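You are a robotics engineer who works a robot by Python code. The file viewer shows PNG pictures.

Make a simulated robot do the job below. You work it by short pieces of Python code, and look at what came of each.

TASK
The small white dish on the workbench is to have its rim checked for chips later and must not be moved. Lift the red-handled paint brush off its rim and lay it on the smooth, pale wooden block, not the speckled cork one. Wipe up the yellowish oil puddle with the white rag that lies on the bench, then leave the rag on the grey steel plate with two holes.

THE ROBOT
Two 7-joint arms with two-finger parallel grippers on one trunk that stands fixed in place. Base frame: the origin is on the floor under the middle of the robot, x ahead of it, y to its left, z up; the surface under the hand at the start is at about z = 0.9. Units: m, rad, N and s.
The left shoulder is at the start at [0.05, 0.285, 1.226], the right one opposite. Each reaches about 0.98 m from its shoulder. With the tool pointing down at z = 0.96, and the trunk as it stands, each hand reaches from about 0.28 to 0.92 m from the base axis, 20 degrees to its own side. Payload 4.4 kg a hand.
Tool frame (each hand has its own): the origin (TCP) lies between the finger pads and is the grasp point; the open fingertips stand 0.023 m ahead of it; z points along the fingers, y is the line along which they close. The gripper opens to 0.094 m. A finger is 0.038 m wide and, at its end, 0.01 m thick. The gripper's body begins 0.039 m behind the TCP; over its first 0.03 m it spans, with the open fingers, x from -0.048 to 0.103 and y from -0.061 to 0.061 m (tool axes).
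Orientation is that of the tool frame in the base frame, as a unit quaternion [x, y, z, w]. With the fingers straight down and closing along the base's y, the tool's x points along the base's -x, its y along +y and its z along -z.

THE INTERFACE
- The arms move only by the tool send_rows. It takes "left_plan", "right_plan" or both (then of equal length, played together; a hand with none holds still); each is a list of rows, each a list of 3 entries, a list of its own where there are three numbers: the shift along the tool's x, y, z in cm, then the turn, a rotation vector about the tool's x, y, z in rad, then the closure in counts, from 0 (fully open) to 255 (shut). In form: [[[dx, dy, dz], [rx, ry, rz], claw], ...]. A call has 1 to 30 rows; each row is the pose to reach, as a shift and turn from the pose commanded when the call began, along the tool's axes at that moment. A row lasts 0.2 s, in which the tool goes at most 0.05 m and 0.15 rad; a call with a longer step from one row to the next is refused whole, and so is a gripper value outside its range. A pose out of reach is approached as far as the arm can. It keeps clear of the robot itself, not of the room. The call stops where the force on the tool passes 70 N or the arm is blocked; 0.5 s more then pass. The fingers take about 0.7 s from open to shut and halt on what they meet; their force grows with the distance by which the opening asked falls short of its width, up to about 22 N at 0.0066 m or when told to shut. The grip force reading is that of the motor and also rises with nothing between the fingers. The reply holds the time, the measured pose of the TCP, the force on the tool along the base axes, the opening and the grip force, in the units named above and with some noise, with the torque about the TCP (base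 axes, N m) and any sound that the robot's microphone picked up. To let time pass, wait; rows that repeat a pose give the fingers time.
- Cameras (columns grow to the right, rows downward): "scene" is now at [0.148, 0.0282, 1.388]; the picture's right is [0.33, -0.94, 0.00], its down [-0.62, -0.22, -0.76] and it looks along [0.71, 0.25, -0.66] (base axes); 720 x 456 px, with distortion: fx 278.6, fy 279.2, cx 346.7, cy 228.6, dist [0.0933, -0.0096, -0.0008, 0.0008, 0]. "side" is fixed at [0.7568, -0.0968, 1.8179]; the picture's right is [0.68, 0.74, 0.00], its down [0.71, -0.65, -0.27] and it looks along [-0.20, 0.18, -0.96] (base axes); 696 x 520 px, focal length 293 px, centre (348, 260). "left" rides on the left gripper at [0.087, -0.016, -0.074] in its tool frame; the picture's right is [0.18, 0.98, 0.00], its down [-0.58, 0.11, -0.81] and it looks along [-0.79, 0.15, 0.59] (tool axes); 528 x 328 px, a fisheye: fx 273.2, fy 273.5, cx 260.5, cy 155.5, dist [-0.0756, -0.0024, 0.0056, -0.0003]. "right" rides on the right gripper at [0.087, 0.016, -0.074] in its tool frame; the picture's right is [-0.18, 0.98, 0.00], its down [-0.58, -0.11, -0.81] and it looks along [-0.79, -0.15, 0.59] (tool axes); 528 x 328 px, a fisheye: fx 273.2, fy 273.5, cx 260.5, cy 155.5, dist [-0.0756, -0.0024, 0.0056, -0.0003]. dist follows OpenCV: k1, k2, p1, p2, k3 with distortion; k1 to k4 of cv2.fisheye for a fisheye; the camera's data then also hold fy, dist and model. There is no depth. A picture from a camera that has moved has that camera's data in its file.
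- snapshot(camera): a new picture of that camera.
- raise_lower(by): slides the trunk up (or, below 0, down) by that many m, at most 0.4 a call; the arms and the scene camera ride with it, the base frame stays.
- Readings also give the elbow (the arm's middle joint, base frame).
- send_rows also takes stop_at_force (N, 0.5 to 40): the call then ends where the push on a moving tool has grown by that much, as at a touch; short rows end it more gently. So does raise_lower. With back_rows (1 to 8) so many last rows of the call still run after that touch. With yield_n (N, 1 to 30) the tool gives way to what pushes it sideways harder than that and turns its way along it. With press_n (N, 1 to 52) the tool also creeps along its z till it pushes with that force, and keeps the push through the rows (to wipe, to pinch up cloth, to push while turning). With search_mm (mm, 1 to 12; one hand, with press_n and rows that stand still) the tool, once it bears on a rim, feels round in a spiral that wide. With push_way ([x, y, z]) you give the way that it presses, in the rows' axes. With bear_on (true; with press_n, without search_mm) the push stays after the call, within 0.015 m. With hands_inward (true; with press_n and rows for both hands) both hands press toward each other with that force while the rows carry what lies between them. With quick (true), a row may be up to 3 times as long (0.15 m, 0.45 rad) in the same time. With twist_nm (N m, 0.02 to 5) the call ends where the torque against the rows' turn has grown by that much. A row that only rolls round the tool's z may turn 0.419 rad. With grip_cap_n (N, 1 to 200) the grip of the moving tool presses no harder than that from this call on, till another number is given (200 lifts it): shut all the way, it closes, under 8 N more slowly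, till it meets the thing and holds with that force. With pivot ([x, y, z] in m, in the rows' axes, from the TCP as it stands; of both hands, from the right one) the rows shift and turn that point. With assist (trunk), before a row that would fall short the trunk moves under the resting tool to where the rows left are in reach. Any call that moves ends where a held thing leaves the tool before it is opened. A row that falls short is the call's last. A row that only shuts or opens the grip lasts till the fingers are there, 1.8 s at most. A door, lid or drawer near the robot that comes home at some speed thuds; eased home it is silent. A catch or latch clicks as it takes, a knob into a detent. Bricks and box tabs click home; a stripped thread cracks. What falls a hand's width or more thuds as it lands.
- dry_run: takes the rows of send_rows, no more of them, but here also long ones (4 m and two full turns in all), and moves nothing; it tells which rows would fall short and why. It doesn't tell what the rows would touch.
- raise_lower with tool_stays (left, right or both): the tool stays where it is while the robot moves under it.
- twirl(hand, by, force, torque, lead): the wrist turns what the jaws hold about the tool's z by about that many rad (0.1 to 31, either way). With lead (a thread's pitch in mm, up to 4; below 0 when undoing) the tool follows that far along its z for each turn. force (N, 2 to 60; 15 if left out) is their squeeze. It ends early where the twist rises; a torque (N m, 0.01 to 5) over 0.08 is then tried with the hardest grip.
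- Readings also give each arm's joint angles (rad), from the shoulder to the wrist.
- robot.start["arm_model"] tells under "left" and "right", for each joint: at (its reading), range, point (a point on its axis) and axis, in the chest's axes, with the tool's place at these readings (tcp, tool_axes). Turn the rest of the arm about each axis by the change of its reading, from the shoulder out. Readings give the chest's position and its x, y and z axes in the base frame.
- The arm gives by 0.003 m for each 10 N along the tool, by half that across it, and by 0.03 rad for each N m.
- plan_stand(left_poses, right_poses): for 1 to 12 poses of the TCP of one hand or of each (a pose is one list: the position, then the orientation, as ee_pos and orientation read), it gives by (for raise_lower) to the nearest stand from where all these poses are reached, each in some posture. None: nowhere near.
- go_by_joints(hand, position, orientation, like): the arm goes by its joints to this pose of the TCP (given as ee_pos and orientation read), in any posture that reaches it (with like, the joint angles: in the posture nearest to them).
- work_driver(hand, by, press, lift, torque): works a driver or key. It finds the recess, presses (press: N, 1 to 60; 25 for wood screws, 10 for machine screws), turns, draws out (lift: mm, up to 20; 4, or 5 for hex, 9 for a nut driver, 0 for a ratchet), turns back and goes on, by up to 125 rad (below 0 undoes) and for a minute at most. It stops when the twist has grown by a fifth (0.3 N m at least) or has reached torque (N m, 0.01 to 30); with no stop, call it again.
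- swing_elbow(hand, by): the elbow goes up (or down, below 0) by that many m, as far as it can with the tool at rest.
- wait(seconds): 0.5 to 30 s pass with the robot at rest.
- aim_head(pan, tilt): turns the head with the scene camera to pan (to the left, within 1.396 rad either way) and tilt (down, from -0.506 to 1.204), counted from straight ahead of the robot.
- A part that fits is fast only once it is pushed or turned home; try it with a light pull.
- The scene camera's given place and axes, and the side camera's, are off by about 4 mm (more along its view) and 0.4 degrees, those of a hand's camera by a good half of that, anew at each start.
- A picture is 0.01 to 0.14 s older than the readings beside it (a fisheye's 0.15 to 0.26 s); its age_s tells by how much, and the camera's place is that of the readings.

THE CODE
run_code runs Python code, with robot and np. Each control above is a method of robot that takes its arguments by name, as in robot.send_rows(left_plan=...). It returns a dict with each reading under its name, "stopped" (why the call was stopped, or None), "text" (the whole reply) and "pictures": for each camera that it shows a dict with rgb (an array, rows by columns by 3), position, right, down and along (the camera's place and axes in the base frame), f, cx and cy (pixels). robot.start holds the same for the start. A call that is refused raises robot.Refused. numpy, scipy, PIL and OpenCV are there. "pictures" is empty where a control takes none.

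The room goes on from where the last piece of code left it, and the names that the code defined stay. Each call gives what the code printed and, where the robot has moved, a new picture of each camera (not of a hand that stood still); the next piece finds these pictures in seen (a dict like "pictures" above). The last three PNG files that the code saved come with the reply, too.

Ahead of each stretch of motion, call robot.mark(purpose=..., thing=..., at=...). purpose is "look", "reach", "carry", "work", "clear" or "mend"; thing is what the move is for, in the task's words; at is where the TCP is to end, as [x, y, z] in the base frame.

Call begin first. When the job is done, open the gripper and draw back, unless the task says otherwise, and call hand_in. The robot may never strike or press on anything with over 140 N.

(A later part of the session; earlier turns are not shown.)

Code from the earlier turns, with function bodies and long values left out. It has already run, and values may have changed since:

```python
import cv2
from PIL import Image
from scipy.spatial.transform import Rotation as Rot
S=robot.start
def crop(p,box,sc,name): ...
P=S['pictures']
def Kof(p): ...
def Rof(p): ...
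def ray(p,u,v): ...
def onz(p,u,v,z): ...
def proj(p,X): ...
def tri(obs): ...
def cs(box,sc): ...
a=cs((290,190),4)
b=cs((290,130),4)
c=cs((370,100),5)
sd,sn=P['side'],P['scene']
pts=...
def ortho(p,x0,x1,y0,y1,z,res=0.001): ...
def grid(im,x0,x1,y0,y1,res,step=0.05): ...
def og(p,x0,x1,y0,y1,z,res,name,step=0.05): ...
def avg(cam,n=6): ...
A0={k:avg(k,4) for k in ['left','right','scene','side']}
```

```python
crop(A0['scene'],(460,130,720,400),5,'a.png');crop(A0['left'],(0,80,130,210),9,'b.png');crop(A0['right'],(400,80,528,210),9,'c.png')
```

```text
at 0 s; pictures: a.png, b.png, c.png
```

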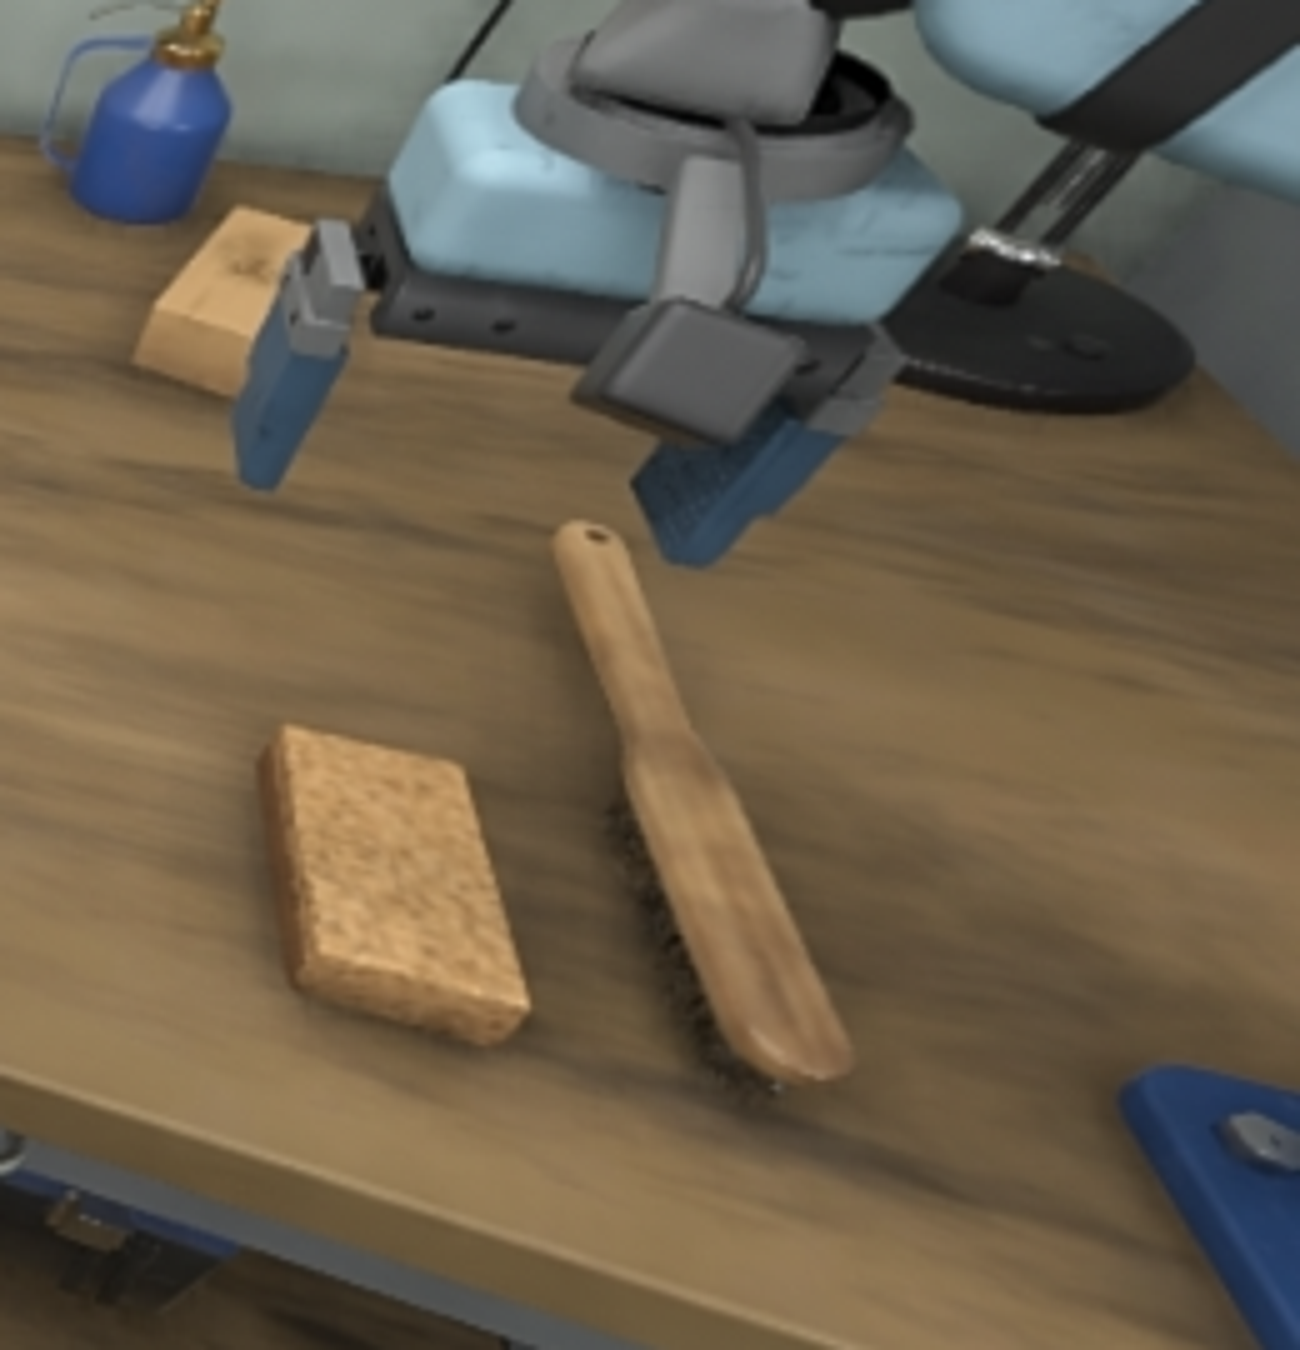

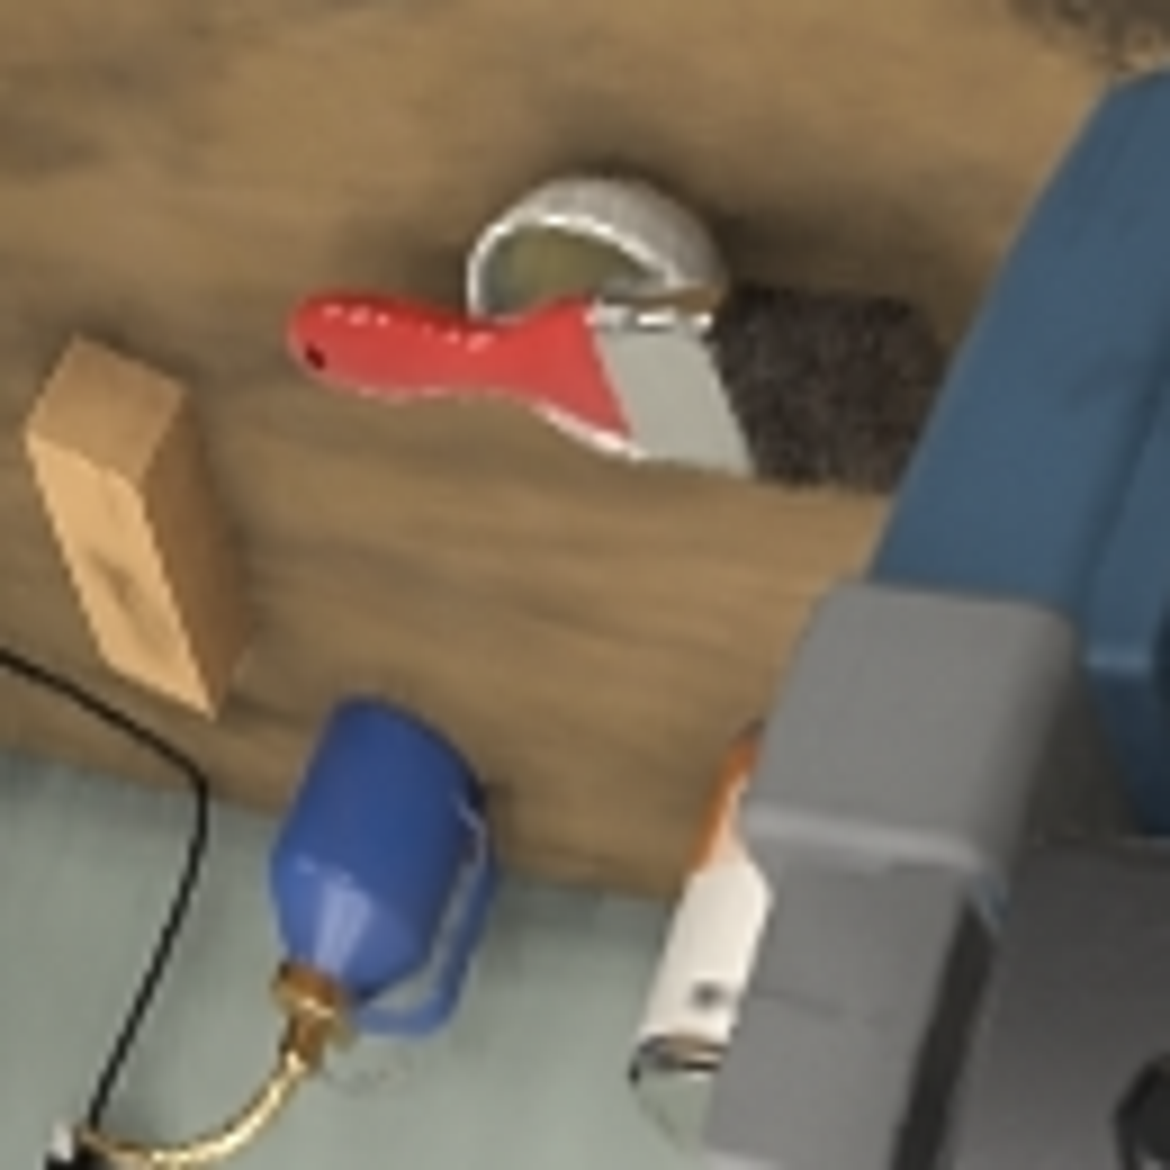

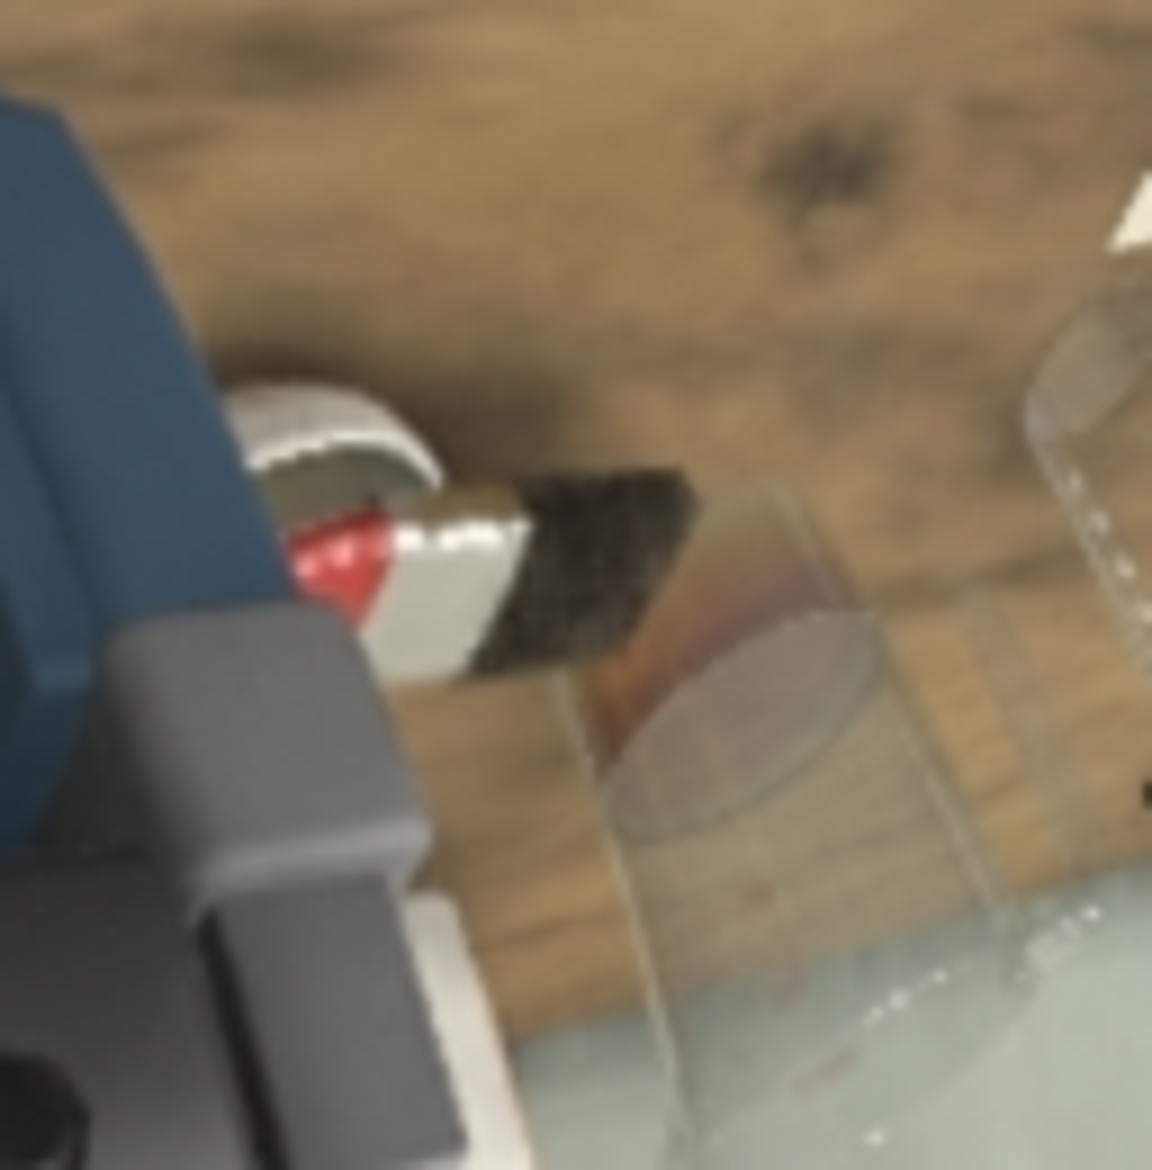

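```python
from scipy.optimize import least_squares
s12=cs((375,275),12);n12=cs((350,160),12);s5=cs((180,300),5);n5=cs((460,130),5);l9=cs((0,80),9);r9=cs((400,80),9);h3=cs((0,0),3)
OBS={
'bhole':{'side':s12(223,808),'scene':n12(1043,416),'left':l9(315,356)},
'whole':{'side':s5(568,507),'scene':n5(598,536),'right':h3(571,438)},
'blk_nlt':{'side':s5(977,486),'scene':n5(154,309),'left':l9(138,488),'right':h3(922,547)},
'blk_nrt':{'side':s5(877,531),'left':l9(26,433),'right':h3(826,541)},
'blk_flt':{'side':s5(1083,756),'scene':n5(238,208),'left':l9(215,719)},
'blk_frt':{'side':s5(981,804),'left':l9(102,668)},
'blk_nlb':{'side':s5(971,475),'scene':n5(134,361),'left':l9(185,385),'right':h3(917,496)},
'blk_nrb':{'left':l9(77,337),'right':h3(827,490),'side':s5(874,519)},
'rag_fr':{'side':c(486,714),'scene':b(35,246),'left':h3(612,294),'right':r9(1110,249)},
'rag_nr':{'side':c(142,420),'scene':(245,261)},
'rag_fl':{'side':c(750,415),'scene':(212,178)},
'ragspot':{'side':c(570,457),'left':h3(965,229)},
'stain':{'side':a(563,306),'scene':b(203,298),'right':r9(825,168)},
'pl3':{'side':a(183,383),'scene':b(551,537),'right':h3(1185,47)},
'hole1':{'side':a(173,160),'scene':b(276,679)},'hole2':{'side':a(131,348),'scene':b(563,603)},
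'pl1':{'side':a(127,130),'scene':b(270,770)},'pl2':{'side':a(230,148),'scene':b(215,622)},'pl4':{'side':a(73,364),'scene':b(643,663)},
'cork_fl':{'side':s5(580,134),'scene':n5(286,725),'right':h3(760,121)},
'cork_fr':{'side':s5(500,206),'scene':n5(461,764),'right':h3(606,151)},
'bolt':{'side':s5(156,345),'scene':n5(1270,1138),'right':h3(192,142)},
}
cams=['side','scene','left','right'];names=list(OBS)
def adj(p,d):
    q=dict(p);R=Rot.from_rotvec(d[3:]).as_matrix()
    q['position']=p['position']+d[:3]
    for k in ['right','down','along']: q[k]=R@p[k]
    return q
X0=np.array([tri([(A0[k],*uv) for k,uv in OBS[n].items()])[0] for n in names])
def res(x):
    r=[];C={k:adj(A0[k],x[6*i:6*i+6]) for i,k in enumerate(cams)};X=x[24:].reshape(-1,3)
    for i,k in enumerate(cams):
        s=1 if i<2 else .55
        r+=list(x[6*i:6*i+3]/(.004*s))+list(x[6*i+3:6*i+6]/(.006*s))
    for j,n in enumerate(names):
        for k,uv in OBS[n].items(): r+=list((proj(C[k],X[j])[0]-uv)/(.4 if n not in('stain','rag_nr','rag_fl','bolt') else 1))
    return np.array(r)
sol=least_squares(res,np.r_[np.zeros(24),X0.ravel()],x_scale=.001,loss='soft_l1')
D={k:sol.x[6*i:6*i+6] for i,k in enumerate(cams)};print(D,sol.cost)
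XX=dict(zip(names,sol.x[24:].reshape(-1,3)))
for n in names: print(n,XX[n])
C0={k:adj(A0[k],D[k]) for k in cams}
ims=[grid(ortho(C0[k],.78,.92,-.04,.24,.937,.0004),.78,.92,-.04,.24,.0004,.02) for k in cams]
Image.fromarray(np.vstack([np.hstack(ims[:2]),np.hstack(ims[2:])])).save('a.png')
```

```text
{'side': array([ 0.0016,  0.0015, -0.0035,  0.0016, -0.0032, -0.0027]), 'scene': array([-0.0004, -0.0024, -0.0018,  0.0011,  0.0019, -0.0079]), 'left': array([ 0.0009,  0.0009,  0.0006,  0.0008, -0.0004,  0.0015]), 'right': array([-0.0013, -0.0007,  0.0008, -0.0019, -0.0001,  0.0013])} 13.014428506878442
bhole [0.8501 0.0008 0.94  ]
whole [ 0.7751 -0.3103  0.9377]
blk_nlt [ 0.9199 -0.1389  0.9355]
blk_nrt [ 0.8994 -0.1957  0.9365]
blk_flt [ 1.0515 -0.1888  0.9358]
blk_frt [ 1.0294 -0.2436  0.939 ]
blk_nlb [ 0.9193 -0.1393  0.8982]
blk_nrb [ 0.8996 -0.195   0.8988]
rag_fr [0.7954 0.4066 0.9004]
rag_nr [0.4907 0.3924 0.9018]
rag_fl [0.7759 0.7098 0.8977]
ragspot [0.711  0.5913 0.9007]
stain [0.771  0.2587 0.8979]
pl3 [ 0.6111 -0.008   0.9095]
hole1 [0.4675 0.1103 0.9114]
hole2 [ 0.5626 -0.0193  0.9113]
pl1 [0.421  0.0995 0.9087]
pl2 [0.4912 0.1513 0.9106]
pl4 [ 0.5406 -0.0611  0.9076]
cork_fl [ 0.6244 -0.1799  0.9254]
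cork_fr [ 0.6243 -0.2396  0.9257]
bolt [ 0.5497 -0.4326  0.919 ]
at 0 s; pictures: a.png
```

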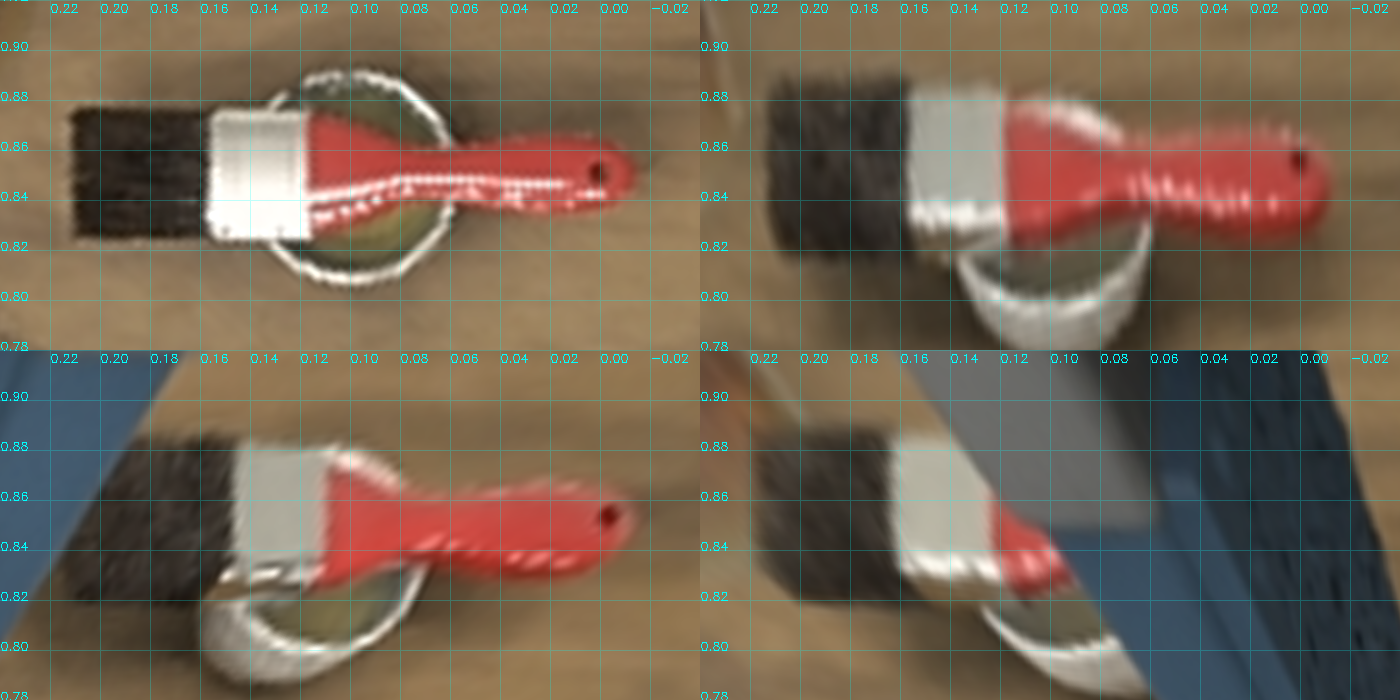

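```python
def Rz(a): return Rot.from_euler('z',a,degrees=True).as_matrix()
def Rx(a): return Rot.from_euler('x',a,degrees=True).as_matrix()
def Ry(a): return Rot.from_euler('y',a,degrees=True).as_matrix()
Rdown=np.diag([1.,-1,-1]) # tool x along +x
def Rbrush(head,th,ph): # brush heading, pitch toward bristles, roll about brush axis
    return Rz(head)@Rx(-ph)@Ry(-th)@Rdown
def quat(R): return list(Rot.from_matrix(R).as_quat())
def pose(p,R): return [float(v) for v in list(p)+quat(R)]
AM=S['arm_model']
def fk(hand,q):
    m=AM[hand];T=np.eye(4);pts=[]
    for i in range(7):
        pt=np.array(m['point'][i]);pts.append(T[:3,:3]@pt+T[:3,3])
        R=Rot.from_rotvec(np.array(m['axis'][i])*(q[i]-m['at'][i])).as_matrix()
        E=np.eye(4);E[:3,:3]=R;E[:3,3]=pt-R@pt;T=T@E
    return T[:3,:3]@np.array(m['tcp'])+T[:3,3],T[:3,:3]@np.array(m['tool_axes']).T,np.array(pts)
for e in [.035,.1,.2,.3,.4,.5,.6,.7]:
    q=list(AM['right']['at']);q[3]=e;_,_,pp=fk('right',q);print(e,np.linalg.norm(pp[5]-pp[1]))
G=np.array([.85,.016,.942])
for th,ph in [(45,0),(45,4),(45,8),(50,4),(50,6),(55,3),(40,10),(45,15)]:
    R=Rbrush(90,th,ph);w=G-.162*R[:,2]
    r=robot.plan_stand(right_poses=[pose(G,R),pose(G+[0,0,.05],R),pose([.886,-.158,.952],Rbrush(-20.5,th,ph))])
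    print(th,ph,R[:,2],w,np.hypot(w[0]-.051,w[1]+.284),r['text'])
```

```text
0.035 0.8206036551354234
0.1 0.8210028091903325
0.2 0.8199248041230166
0.3 0.8167985644424134
0.4 0.8116319185723667
0.5 0.8044378048044313
0.6 0.7952342396389285
0.7 0.7840442737566922
45 0 [ 0.      0.7071 -0.7071] [ 0.85   -0.0986  1.0566] 0.8202391242001734 by: None
45 4 [ 0.0493  0.7071 -0.7054] [ 0.842  -0.0986  1.0563] 0.8124573478154112 by: None
45 8 [ 0.0984  0.7071 -0.7002] [ 0.8341 -0.0986  1.0554] 0.8047175483974918 by: None
50 4 [ 0.0448  0.766  -0.6412] [ 0.8427 -0.1081  1.0459] 0.8110408241456184 by: None
50 6 [ 0.0672  0.766  -0.6393] [ 0.8391 -0.1081  1.0456] 0.807506528384727 by: None
55 3 [ 0.03    0.8192 -0.5728] [ 0.8451 -0.1167  1.0348] 0.811567585035631 by: None
40 10 [ 0.133   0.6428 -0.7544] [ 0.8285 -0.0881  1.0642] 0.8017440723686213 by: None
45 15 [ 0.183   0.7071 -0.683 ] [ 0.8204 -0.0986  1.0526] 0.7913871568198384 by: None
at 0 s; pictures: scene, side
```

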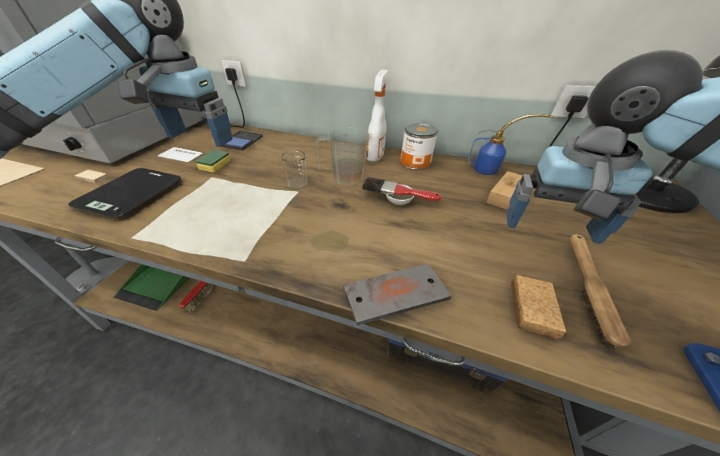

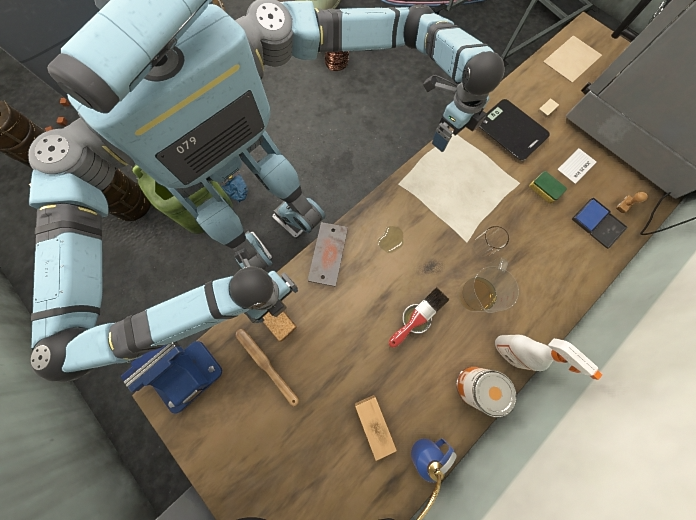

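```python
cur={h:(np.array(S[h+'_ee_pos']),Rot.from_quat(S[h+'_orientation']).as_matrix()) for h in ['left','right']}
def row(h,p,R,cl):
    p0,R0=cur[h]
    return [[float(v) for v in 100*R0.T@(np.array(p)-p0)],[float(v) for v in Rot.from_matrix(R0.T@R).as_rotvec()],int(round(cl))]
for th,ph in [(45,4),(45,8),(45,15),(30,25),(0,30)]:
    R=Rbrush(90,th,ph)
    print(th,ph,[robot.plan_stand(right_poses=[x])['text'] for x in [pose(G,R),pose(G+[0,0,.05],R),pose(G+[0,0,.16],R),pose([.886,-.158,.952],Rbrush(-20.5,th,ph))]])
    print(robot.dry_run(right_plan=[row('right',G+[0,0,.16],R,0),row('right',G+[0,0,.08],R,0),row('right',G,R,0)])['text'])
```

```text
45 4 ['by: None', 'by: None', 'by: None', 'by: -0.1']
right hand would fall short: row 3 (row 3: the arm is stretched; short by 0.06 m and 0.0 rad; the last pose is in reach with the trunk moved by -0.1 m; with assist the robot looks for a place from which the rows are in reach)
45 8 ['by: None', 'by: None', 'by: None', 'by: -0.1']
every row is in reach
45 15 ['by: None', 'by: None', 'by: None', 'by: -0.1']
every row is in reach
30 25 ['by: -0.1', 'by: -0.1', 'by: 0.0', 'by: None']
every row is in reach
0 30 ['by: None', 'by: -0.1', 'by: 0.0', 'by: None']
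every row is in reach
at 0 s; pictures: scene, side
```

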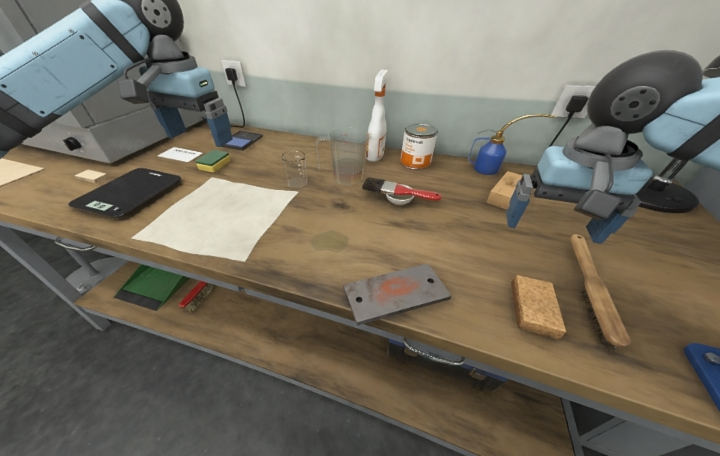

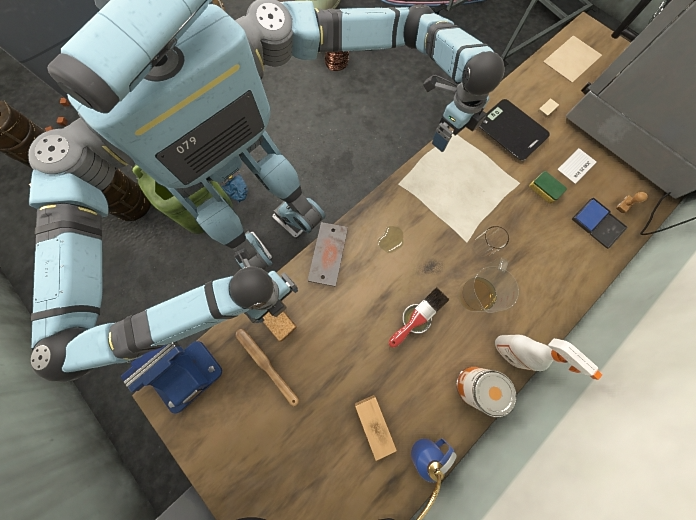

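```python
from scipy.spatial.transform import Slerp
from scipy.interpolate import PchipInterpolator
claw={'left':0,'right':0}
def upd(r):
    for h in ['left','right']:
        cur[h]=(np.array(r[h+'_ee_pos']),Rot.from_quat(r[h+'_orientation']).as_matrix())
def show(r,h):
    print('t',r['t'],'stopped',r['stopped'],{k[len(h)+1:]:r[k] for k in r if k.startswith(h+'_')},r.get('chest position'))
    for l in r['text'].split('\n'):
        if not l.startswith(('left_','right_','t:','chest','trunk','head')): print('  ',l)
def path(h,wps,ds=.04,da=.13,ease=True,smooth=True):
    # wps: list of (p,R,claw); returns base-frame poses, one per row
    ps=[cur[h][0]]+[np.array(w[0],float) for w in wps];Rs=[cur[h][1]]+[w[1] for w in wps];cl=[claw[h]]+[w[2] for w in wps]
    s=[0]
    for i in range(len(wps)):
        s.append(s[-1]+max(np.linalg.norm(ps[i+1]-ps[i])/ds,Rot.from_matrix(Rs[i].T@Rs[i+1]).magnitude()/da,1e-3))
    s=np.array(s);f=PchipInterpolator(s,np.array(ps)) if smooth else (lambda t:np.array([np.interp(t,s,np.array(ps)[:,k]) for k in range(3)]))
    sl=Slerp(s,Rot.from_matrix(np.array(Rs)))
    n=int(np.ceil(s[-1]))+(1 if ease else 0)
    while True:
        w=np.ones(n)
        if ease and n>2: w[0]=w[-1]=.5
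        t=np.minimum(np.cumsum(w)/w.sum()*s[-1],s[-1])
        out=[(f(x),sl(x).as_matrix(),np.interp(x,s,cl)) for x in t]
        pp=np.array([ps[0]]+[o[0] for o in out])
        if np.linalg.norm(np.diff(pp,axis=0),axis=1).max()<.048: return out
        n+=1
def send(h,poses,dry=False,**kw):
    rows=[row(h,*o) for o in poses]
    if dry: print(len(rows),robot.dry_run(**{h+'_plan':rows})['text']);return
    r=robot.send_rows(**{h+'_plan':rows},**kw);upd(r);claw[h]=rows[-1][2];show(r,h);return r
RG=Rbrush(90,45,8)
pre=G+[-.002,-.012,.05]
pl=path('right',[(pre+[0,0,.10],RG,90)])
send('right',pl,dry=True)
robot.mark(purpose='reach',thing='red-handled paint brush',at=[float(v) for v in G])
r1=send('right',pl)
H1=avg('right',2)
crop(H1,(0,0,528,328),3,'a.png')
```

```text
14 every row is in reach
t 3.3 stopped None {'ee_pos': [0.8484, 0.0051, 1.0915], 'orientation': [0.632, 0.671, 0.315, -0.225], 'ft_force': [-0.6, 0.7, -0.1], 'wrist_torque': [0.0, 0.03, 0.02], 'finger_gap': 0.062, 'finger_force': 0.0, 'joint angles': [1.424, 0.005, -1.096, 0.522, -1.379, 1.236, -1.258], 'elbow': [0.4659, -0.2694, 1.174]} [0.0011, 0.0008, 1.2263]
   right joints allow a turn about the tool's z of: [4.189, -1.745]
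at 3 s; pictures: scene, right, side, a.png
```

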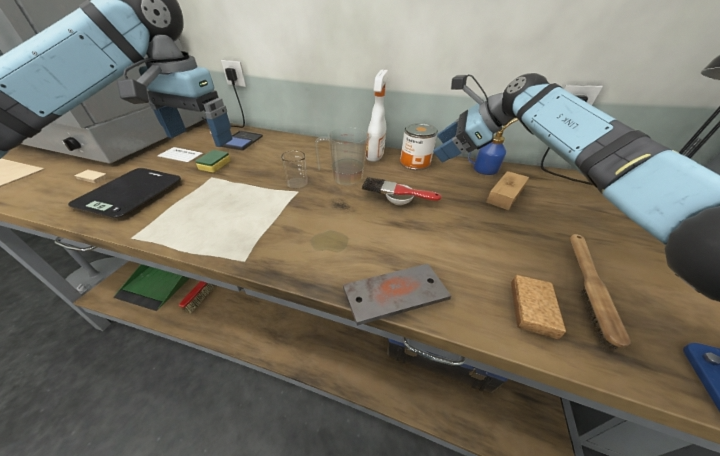

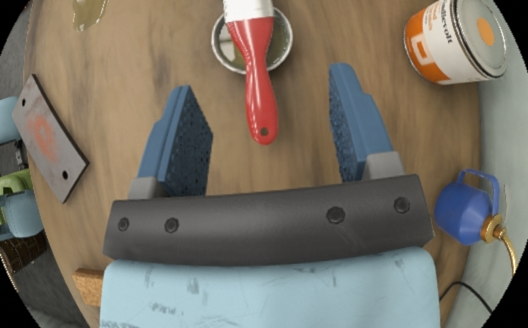

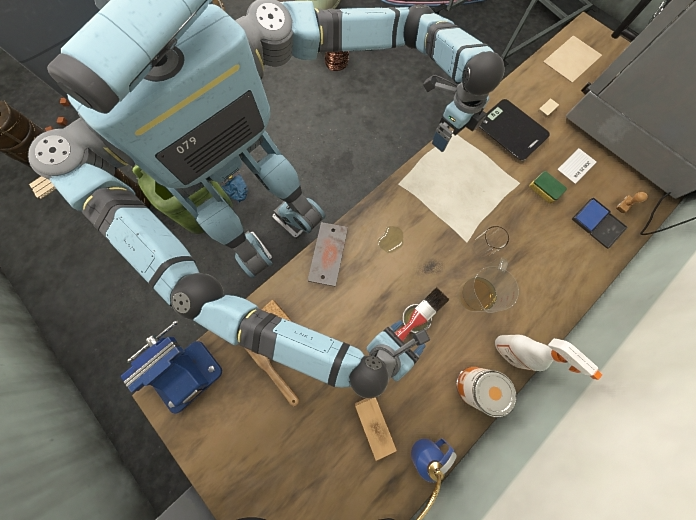

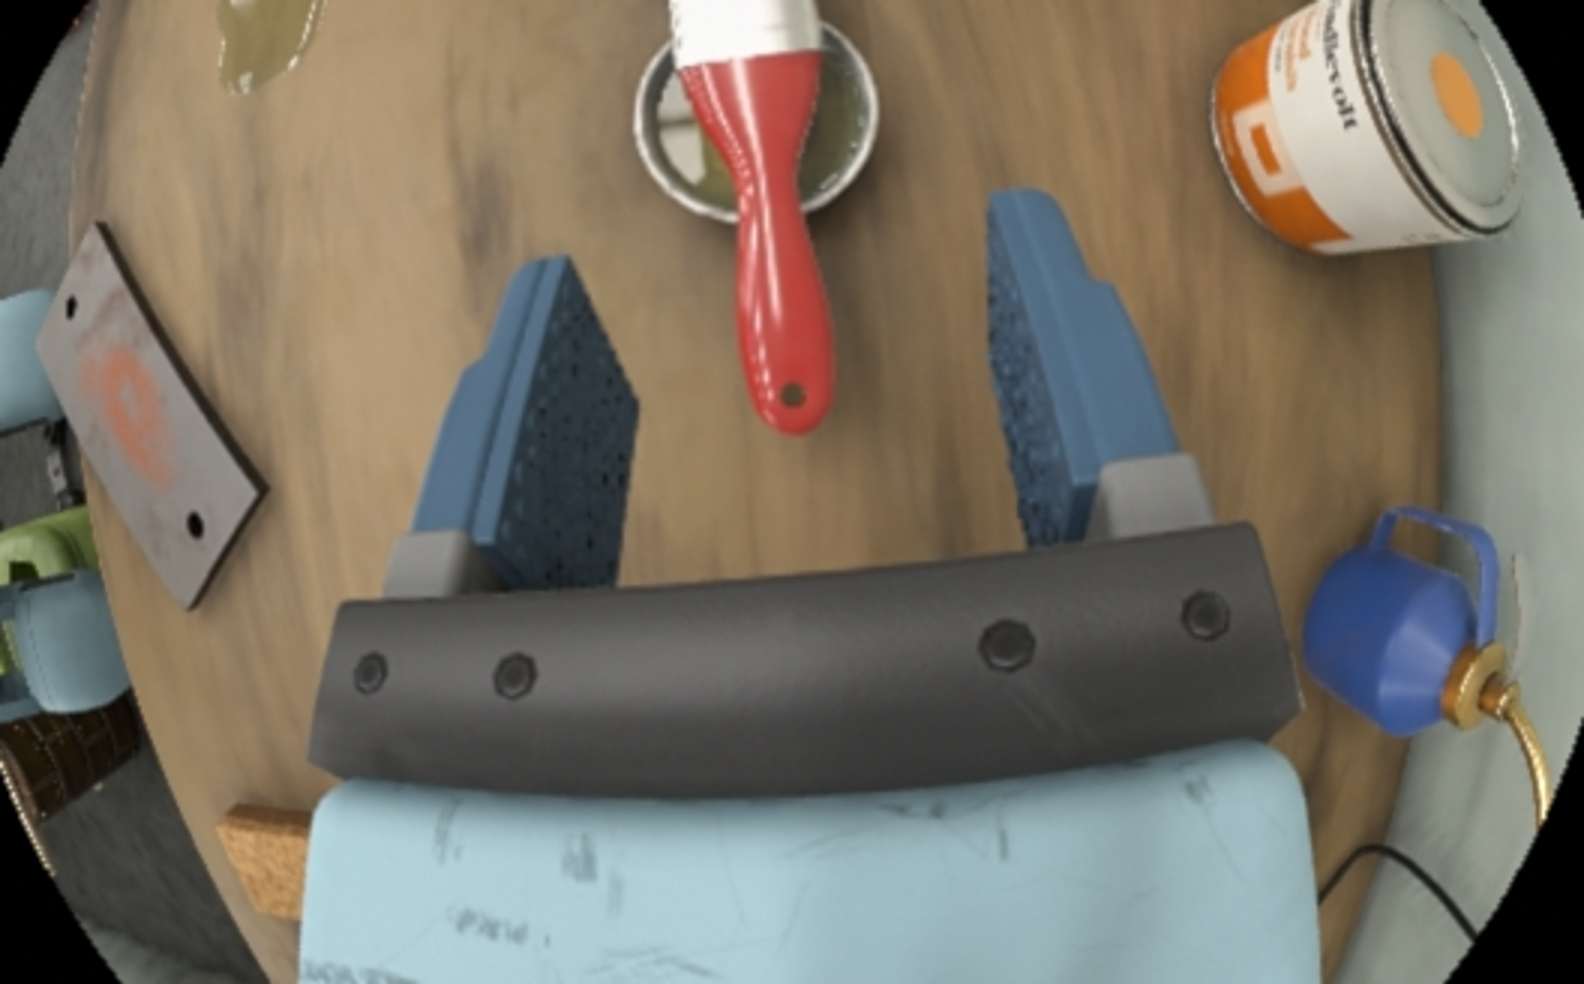

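```python
A1={k:avg(k,4) for k in ['scene','side']}
r2=robot.raise_lower(by=-.10);upd(r2);show(r2,'right');show(r2,'left')
H2=avg('right',4)
A2={k:avg(k,4) for k in ['scene','side','left']}
crop(H2,(0,0,528,328),3,'a.png')
ims=[grid(ortho(p,.78,.92,-.04,.24,.935,.0003),.78,.92,-.04,.24,.0003,.02) for p in [H1,H2]]
Image.fromarray(np.vstack(ims)).save('b.png')
```

```text
t 5.1 stopped None {'ee_pos': [0.8485, 0.0053, 0.9927], 'orientation': [0.632, 0.671, 0.316, -0.223], 'ft_force': [-0.6, -0.2, -0.5], 'wrist_torque': [-0.01, -0.01, 0.0], 'finger_gap': 0.062, 'finger_force': 0.0, 'joint angles': [1.422, 0.007, -1.096, 0.527, -1.382, 1.234, -1.257], 'elbow': [0.4677, -0.2707, 1.0733]} [0.0009, 0.0002, 1.1263]
t 5.1 stopped None {'ee_pos': [0.5589, 0.4606, 1.0783], 'orientation': [0.0, 1.0, 0.001, 0.002], 'ft_force': [-0.6, 0.1, -0.8], 'wrist_torque': [0.02, -0.01, 0.0], 'finger_gap': 0.0939, 'finger_force': 0.1, 'joint angles': [1.229, 1.093, -0.843, 1.772, 1.492, -2.011, 0.606], 'elbow': [0.2508, 0.654, 1.0713]} [0.0009, 0.0002, 1.1263]
at 5 s; pictures: scene, right, left, side, a.png, b.png
```

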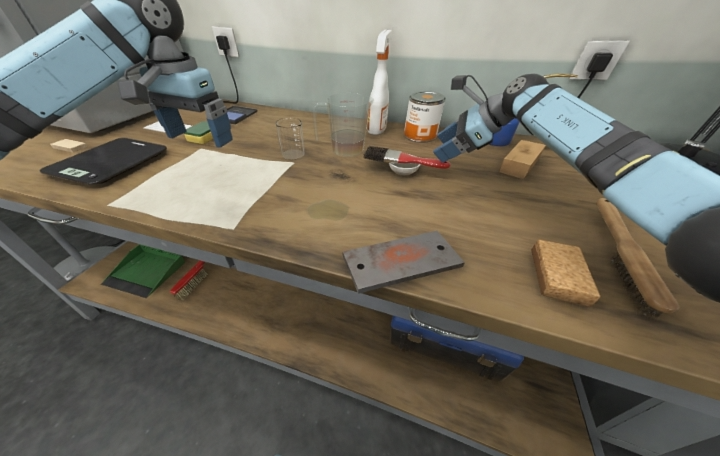

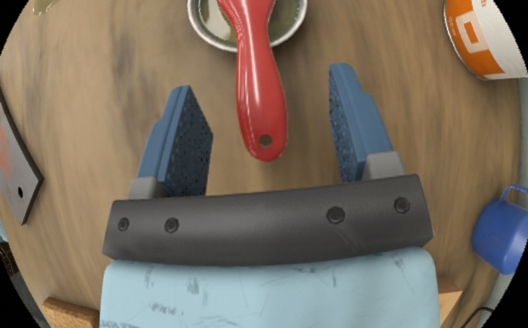

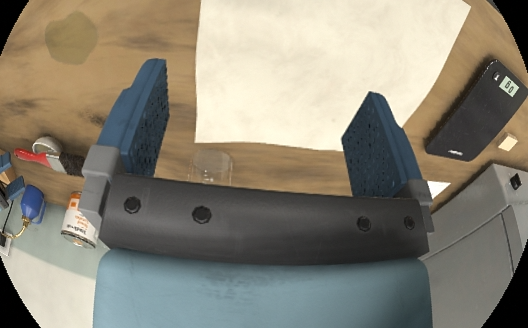

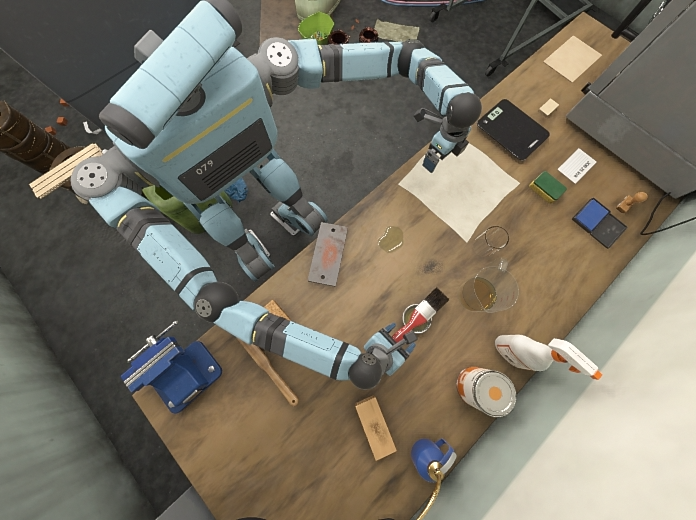

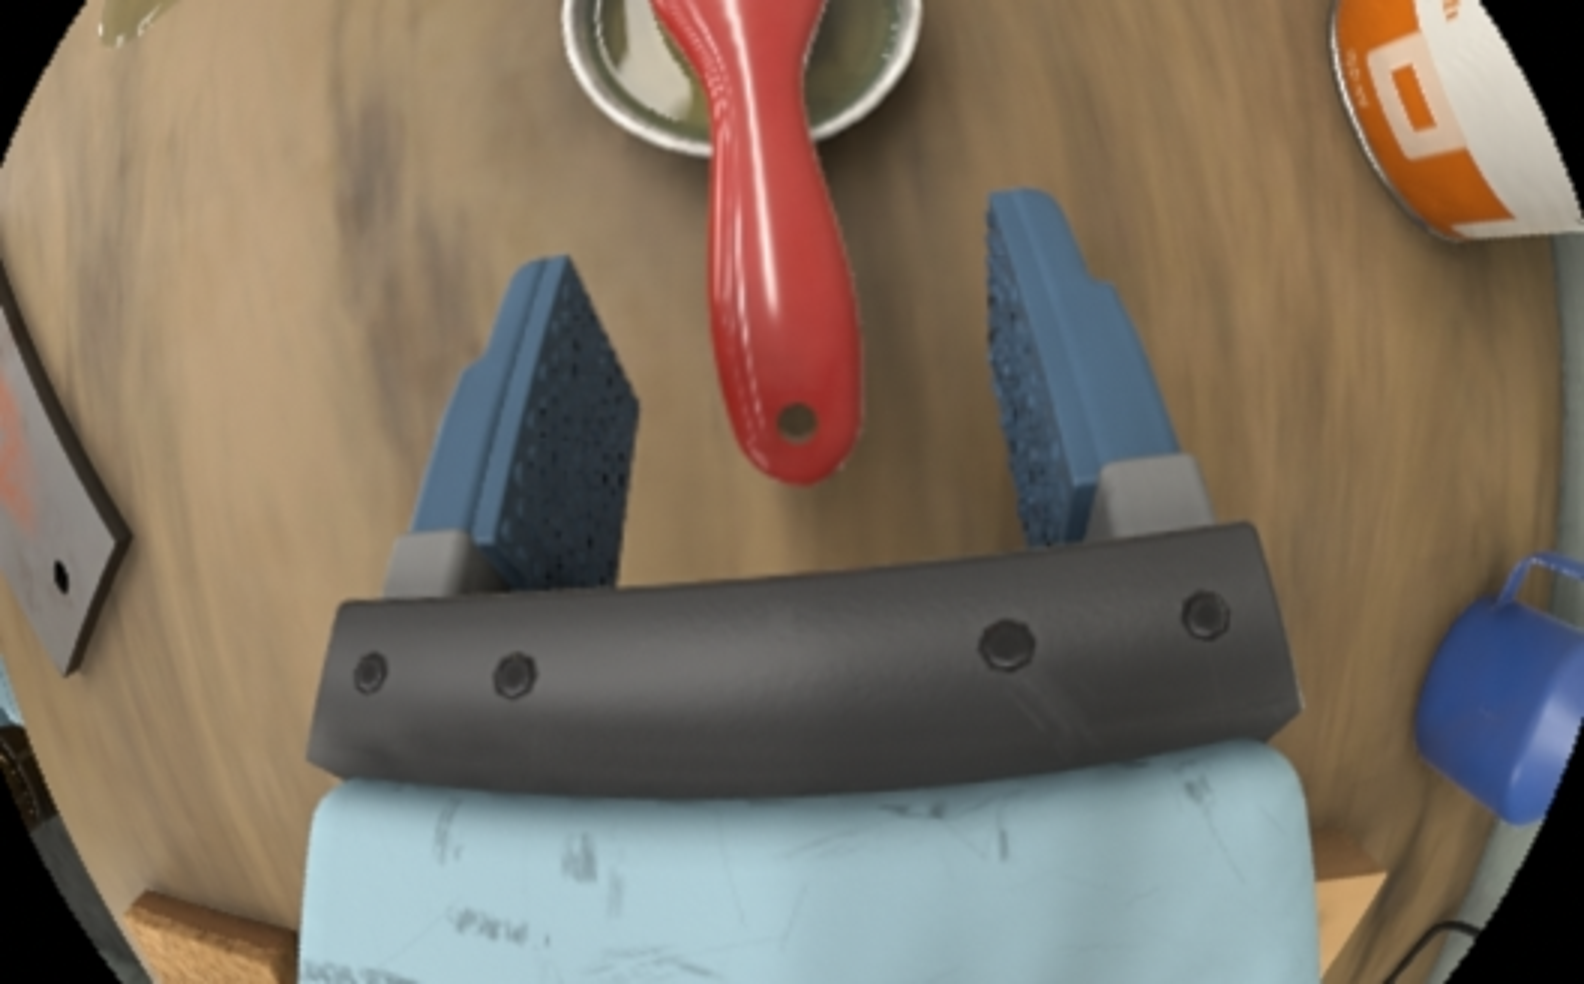

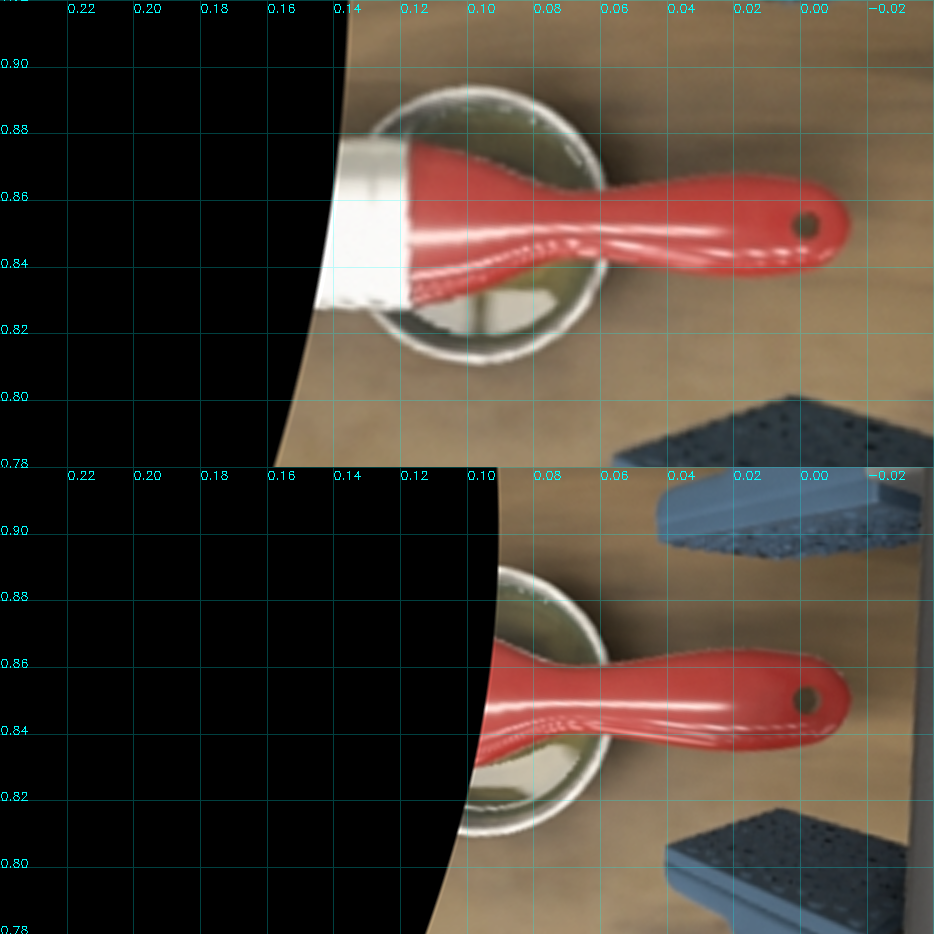

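```python
def toolcam(h,p):
    s=1 if h=='right' else -1
    q=dict(p);q['position']=np.array([.087,.016*s,-.074])
    q['right']=np.array([-.185*s,.9827,0]);q['down']=np.array([-.582,-.1097*s,-.8058]);q['along']=np.array([-.7919,-.149*s,.5922]);return q
T2=toolcam('right',H2)
for uv in [(568,256),(639,404),(990,195),(988,355)]: print(onz(T2,*h3(*uv),.023))
print(proj(T2,[[.019,-.031,.023],[-.019,-.031,.023],[.019,.031,.023],[-.019,.031,.023]])*3+1)
print(H1['position'],H2['position'],H1['along'],H2['along'])
print(tri([(H2,*h3(797,422)),(H1,*h3(791,394)),(C0['scene'],*OBS['bhole']['scene']),(C0['left'],*OBS['bhole']['left'])]))
print(tri([(H2,*h3(61,576)),(H1,*h3(195,524)),(C0['scene'],*OBS['hole2']['scene']),(C0['side'],*OBS['hole2']['side'])]))
crop(A2['scene'],(355,110,495,190),10,'a.png')
sc2=adj(A2['scene'],D['scene'])
# vertical slice through the brush axis
ys=np.arange(.24,-.06,-.0003);zs=np.arange(1.02,.88,-.0003);Z,Y=np.meshgrid(zs,ys,indexing='ij')
uv=proj(sc2,np.stack([np.full(Z.size,.851),Y.ravel(),Z.ravel()],1)).astype(np.float32)
im=cv2.remap(sc2['rgb'],uv[:,0].reshape(Z.shape),uv[:,1].reshape(Z.shape),cv2.INTER_CUBIC)
Image.fromarray(grid(im,.88,1.02,-.06,.24,.0003,.02)).save('b.png')
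```

```text
[ 0.0175 -0.0308  0.023 ]
[-0.0185 -0.0306  0.023 ]
[0.0172 0.0335 0.023 ]
[-0.017   0.0327  0.023 ]
[[563.4816 249.3907]
 [637.9247 405.8817]
 [973.0585 186.5759]
 [978.6989 363.9131]]
[0.8487 0.0134 1.2037] [0.8471 0.0137 1.1047] [-0.0097 -0.142  -0.9899] [-0.0068 -0.1433 -0.9897]
(array([ 0.8511, -0.0004,  0.9396]), [0.0014, 0.0011, 0.0016, 0.0008])
(array([ 0.5637, -0.0198,  0.9089]), [0.0007, 0.0017, 0.0009, 0.0017])
at 5 s; pictures: a.png, b.png
```

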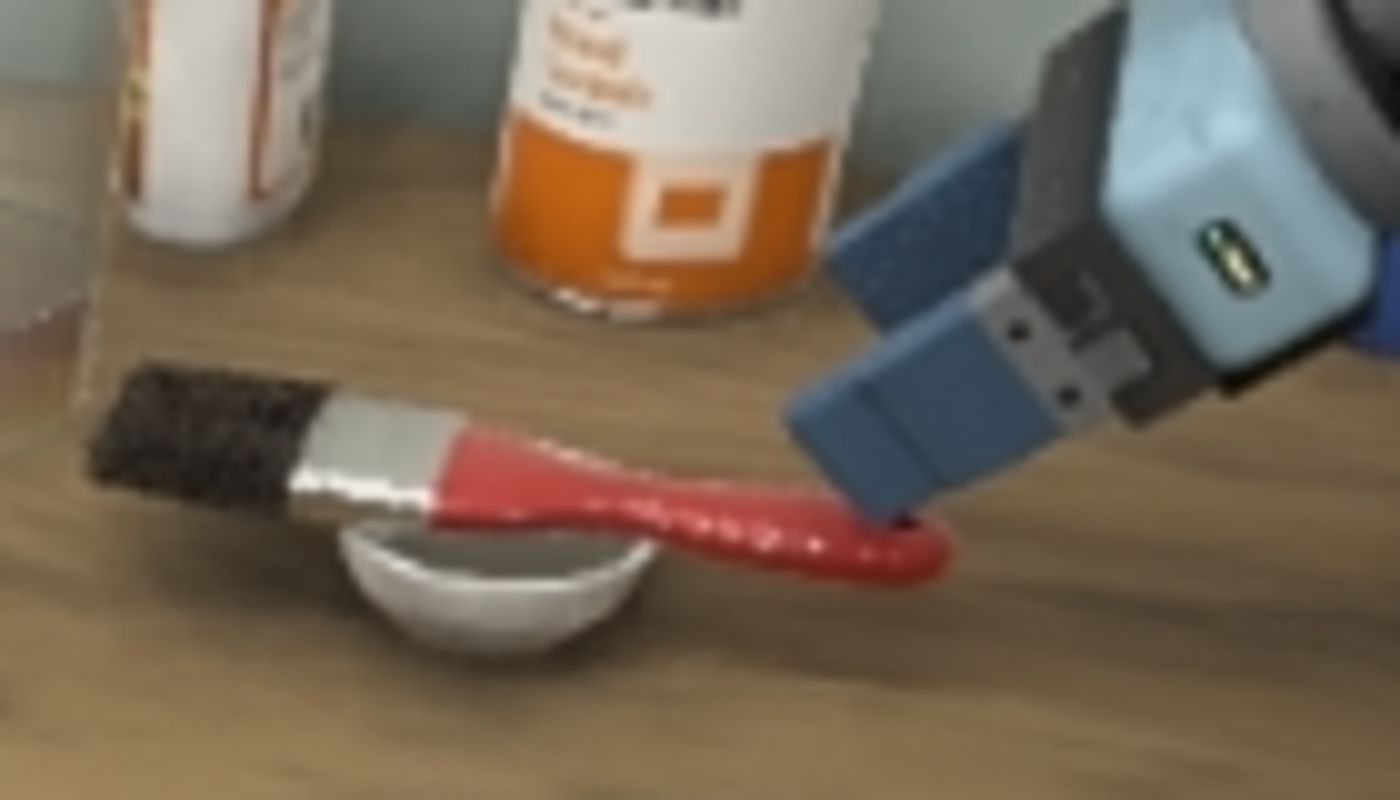

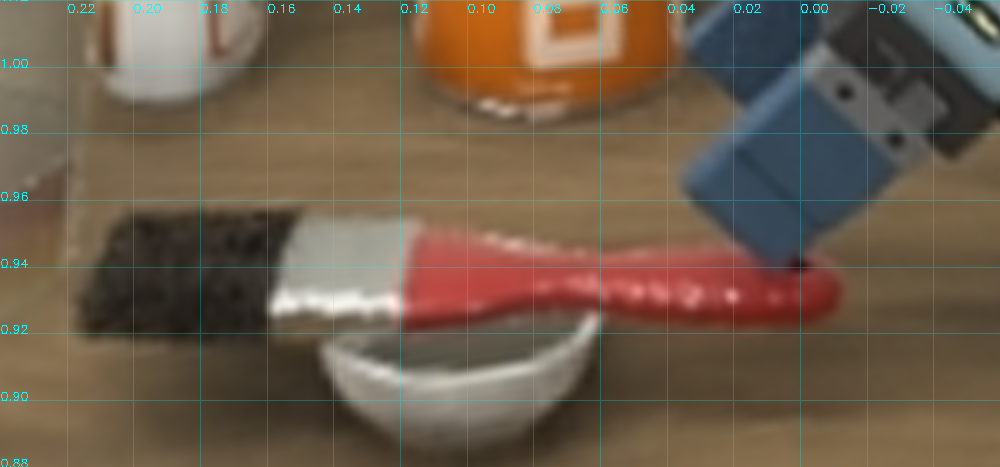

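```python
G=np.array([.849,.015,.942])
pl=path('right',[(G,RG,135)],ds=.015)
send('right',pl,dry=True)
r=send('right',pl)
H3=avg('right',4)
crop(H3,(0,0,528,328),3,'a.png')
crop(avg('scene',3),(355,110,495,190),10,'b.png')
og(H3,.80,.90,-.04,.10,.934,.0002,'c.png',.01)
```

```text
5 every row is in reach
t 6.4 stopped None {'ee_pos': [0.8476, 0.0151, 0.941], 'orientation': [0.634, 0.671, 0.314, -0.224], 'ft_force': [0.5, 0.5, -0.2], 'wrist_torque': [0.02, -0.04, 0.02], 'finger_gap': 0.0458, 'finger_force': 0.1, 'joint angles': [1.375, -0.035, -1.101, 0.456, -1.382, 1.192, -1.323], 'elbow': [0.4627, -0.2525, 1.0566]} [0.0013, 0.0002, 1.1262]
   right joints allow a turn about the tool's z of: [4.363, -1.571]
at 6 s; pictures: scene, right, side, a.png, b.png, c.png
```

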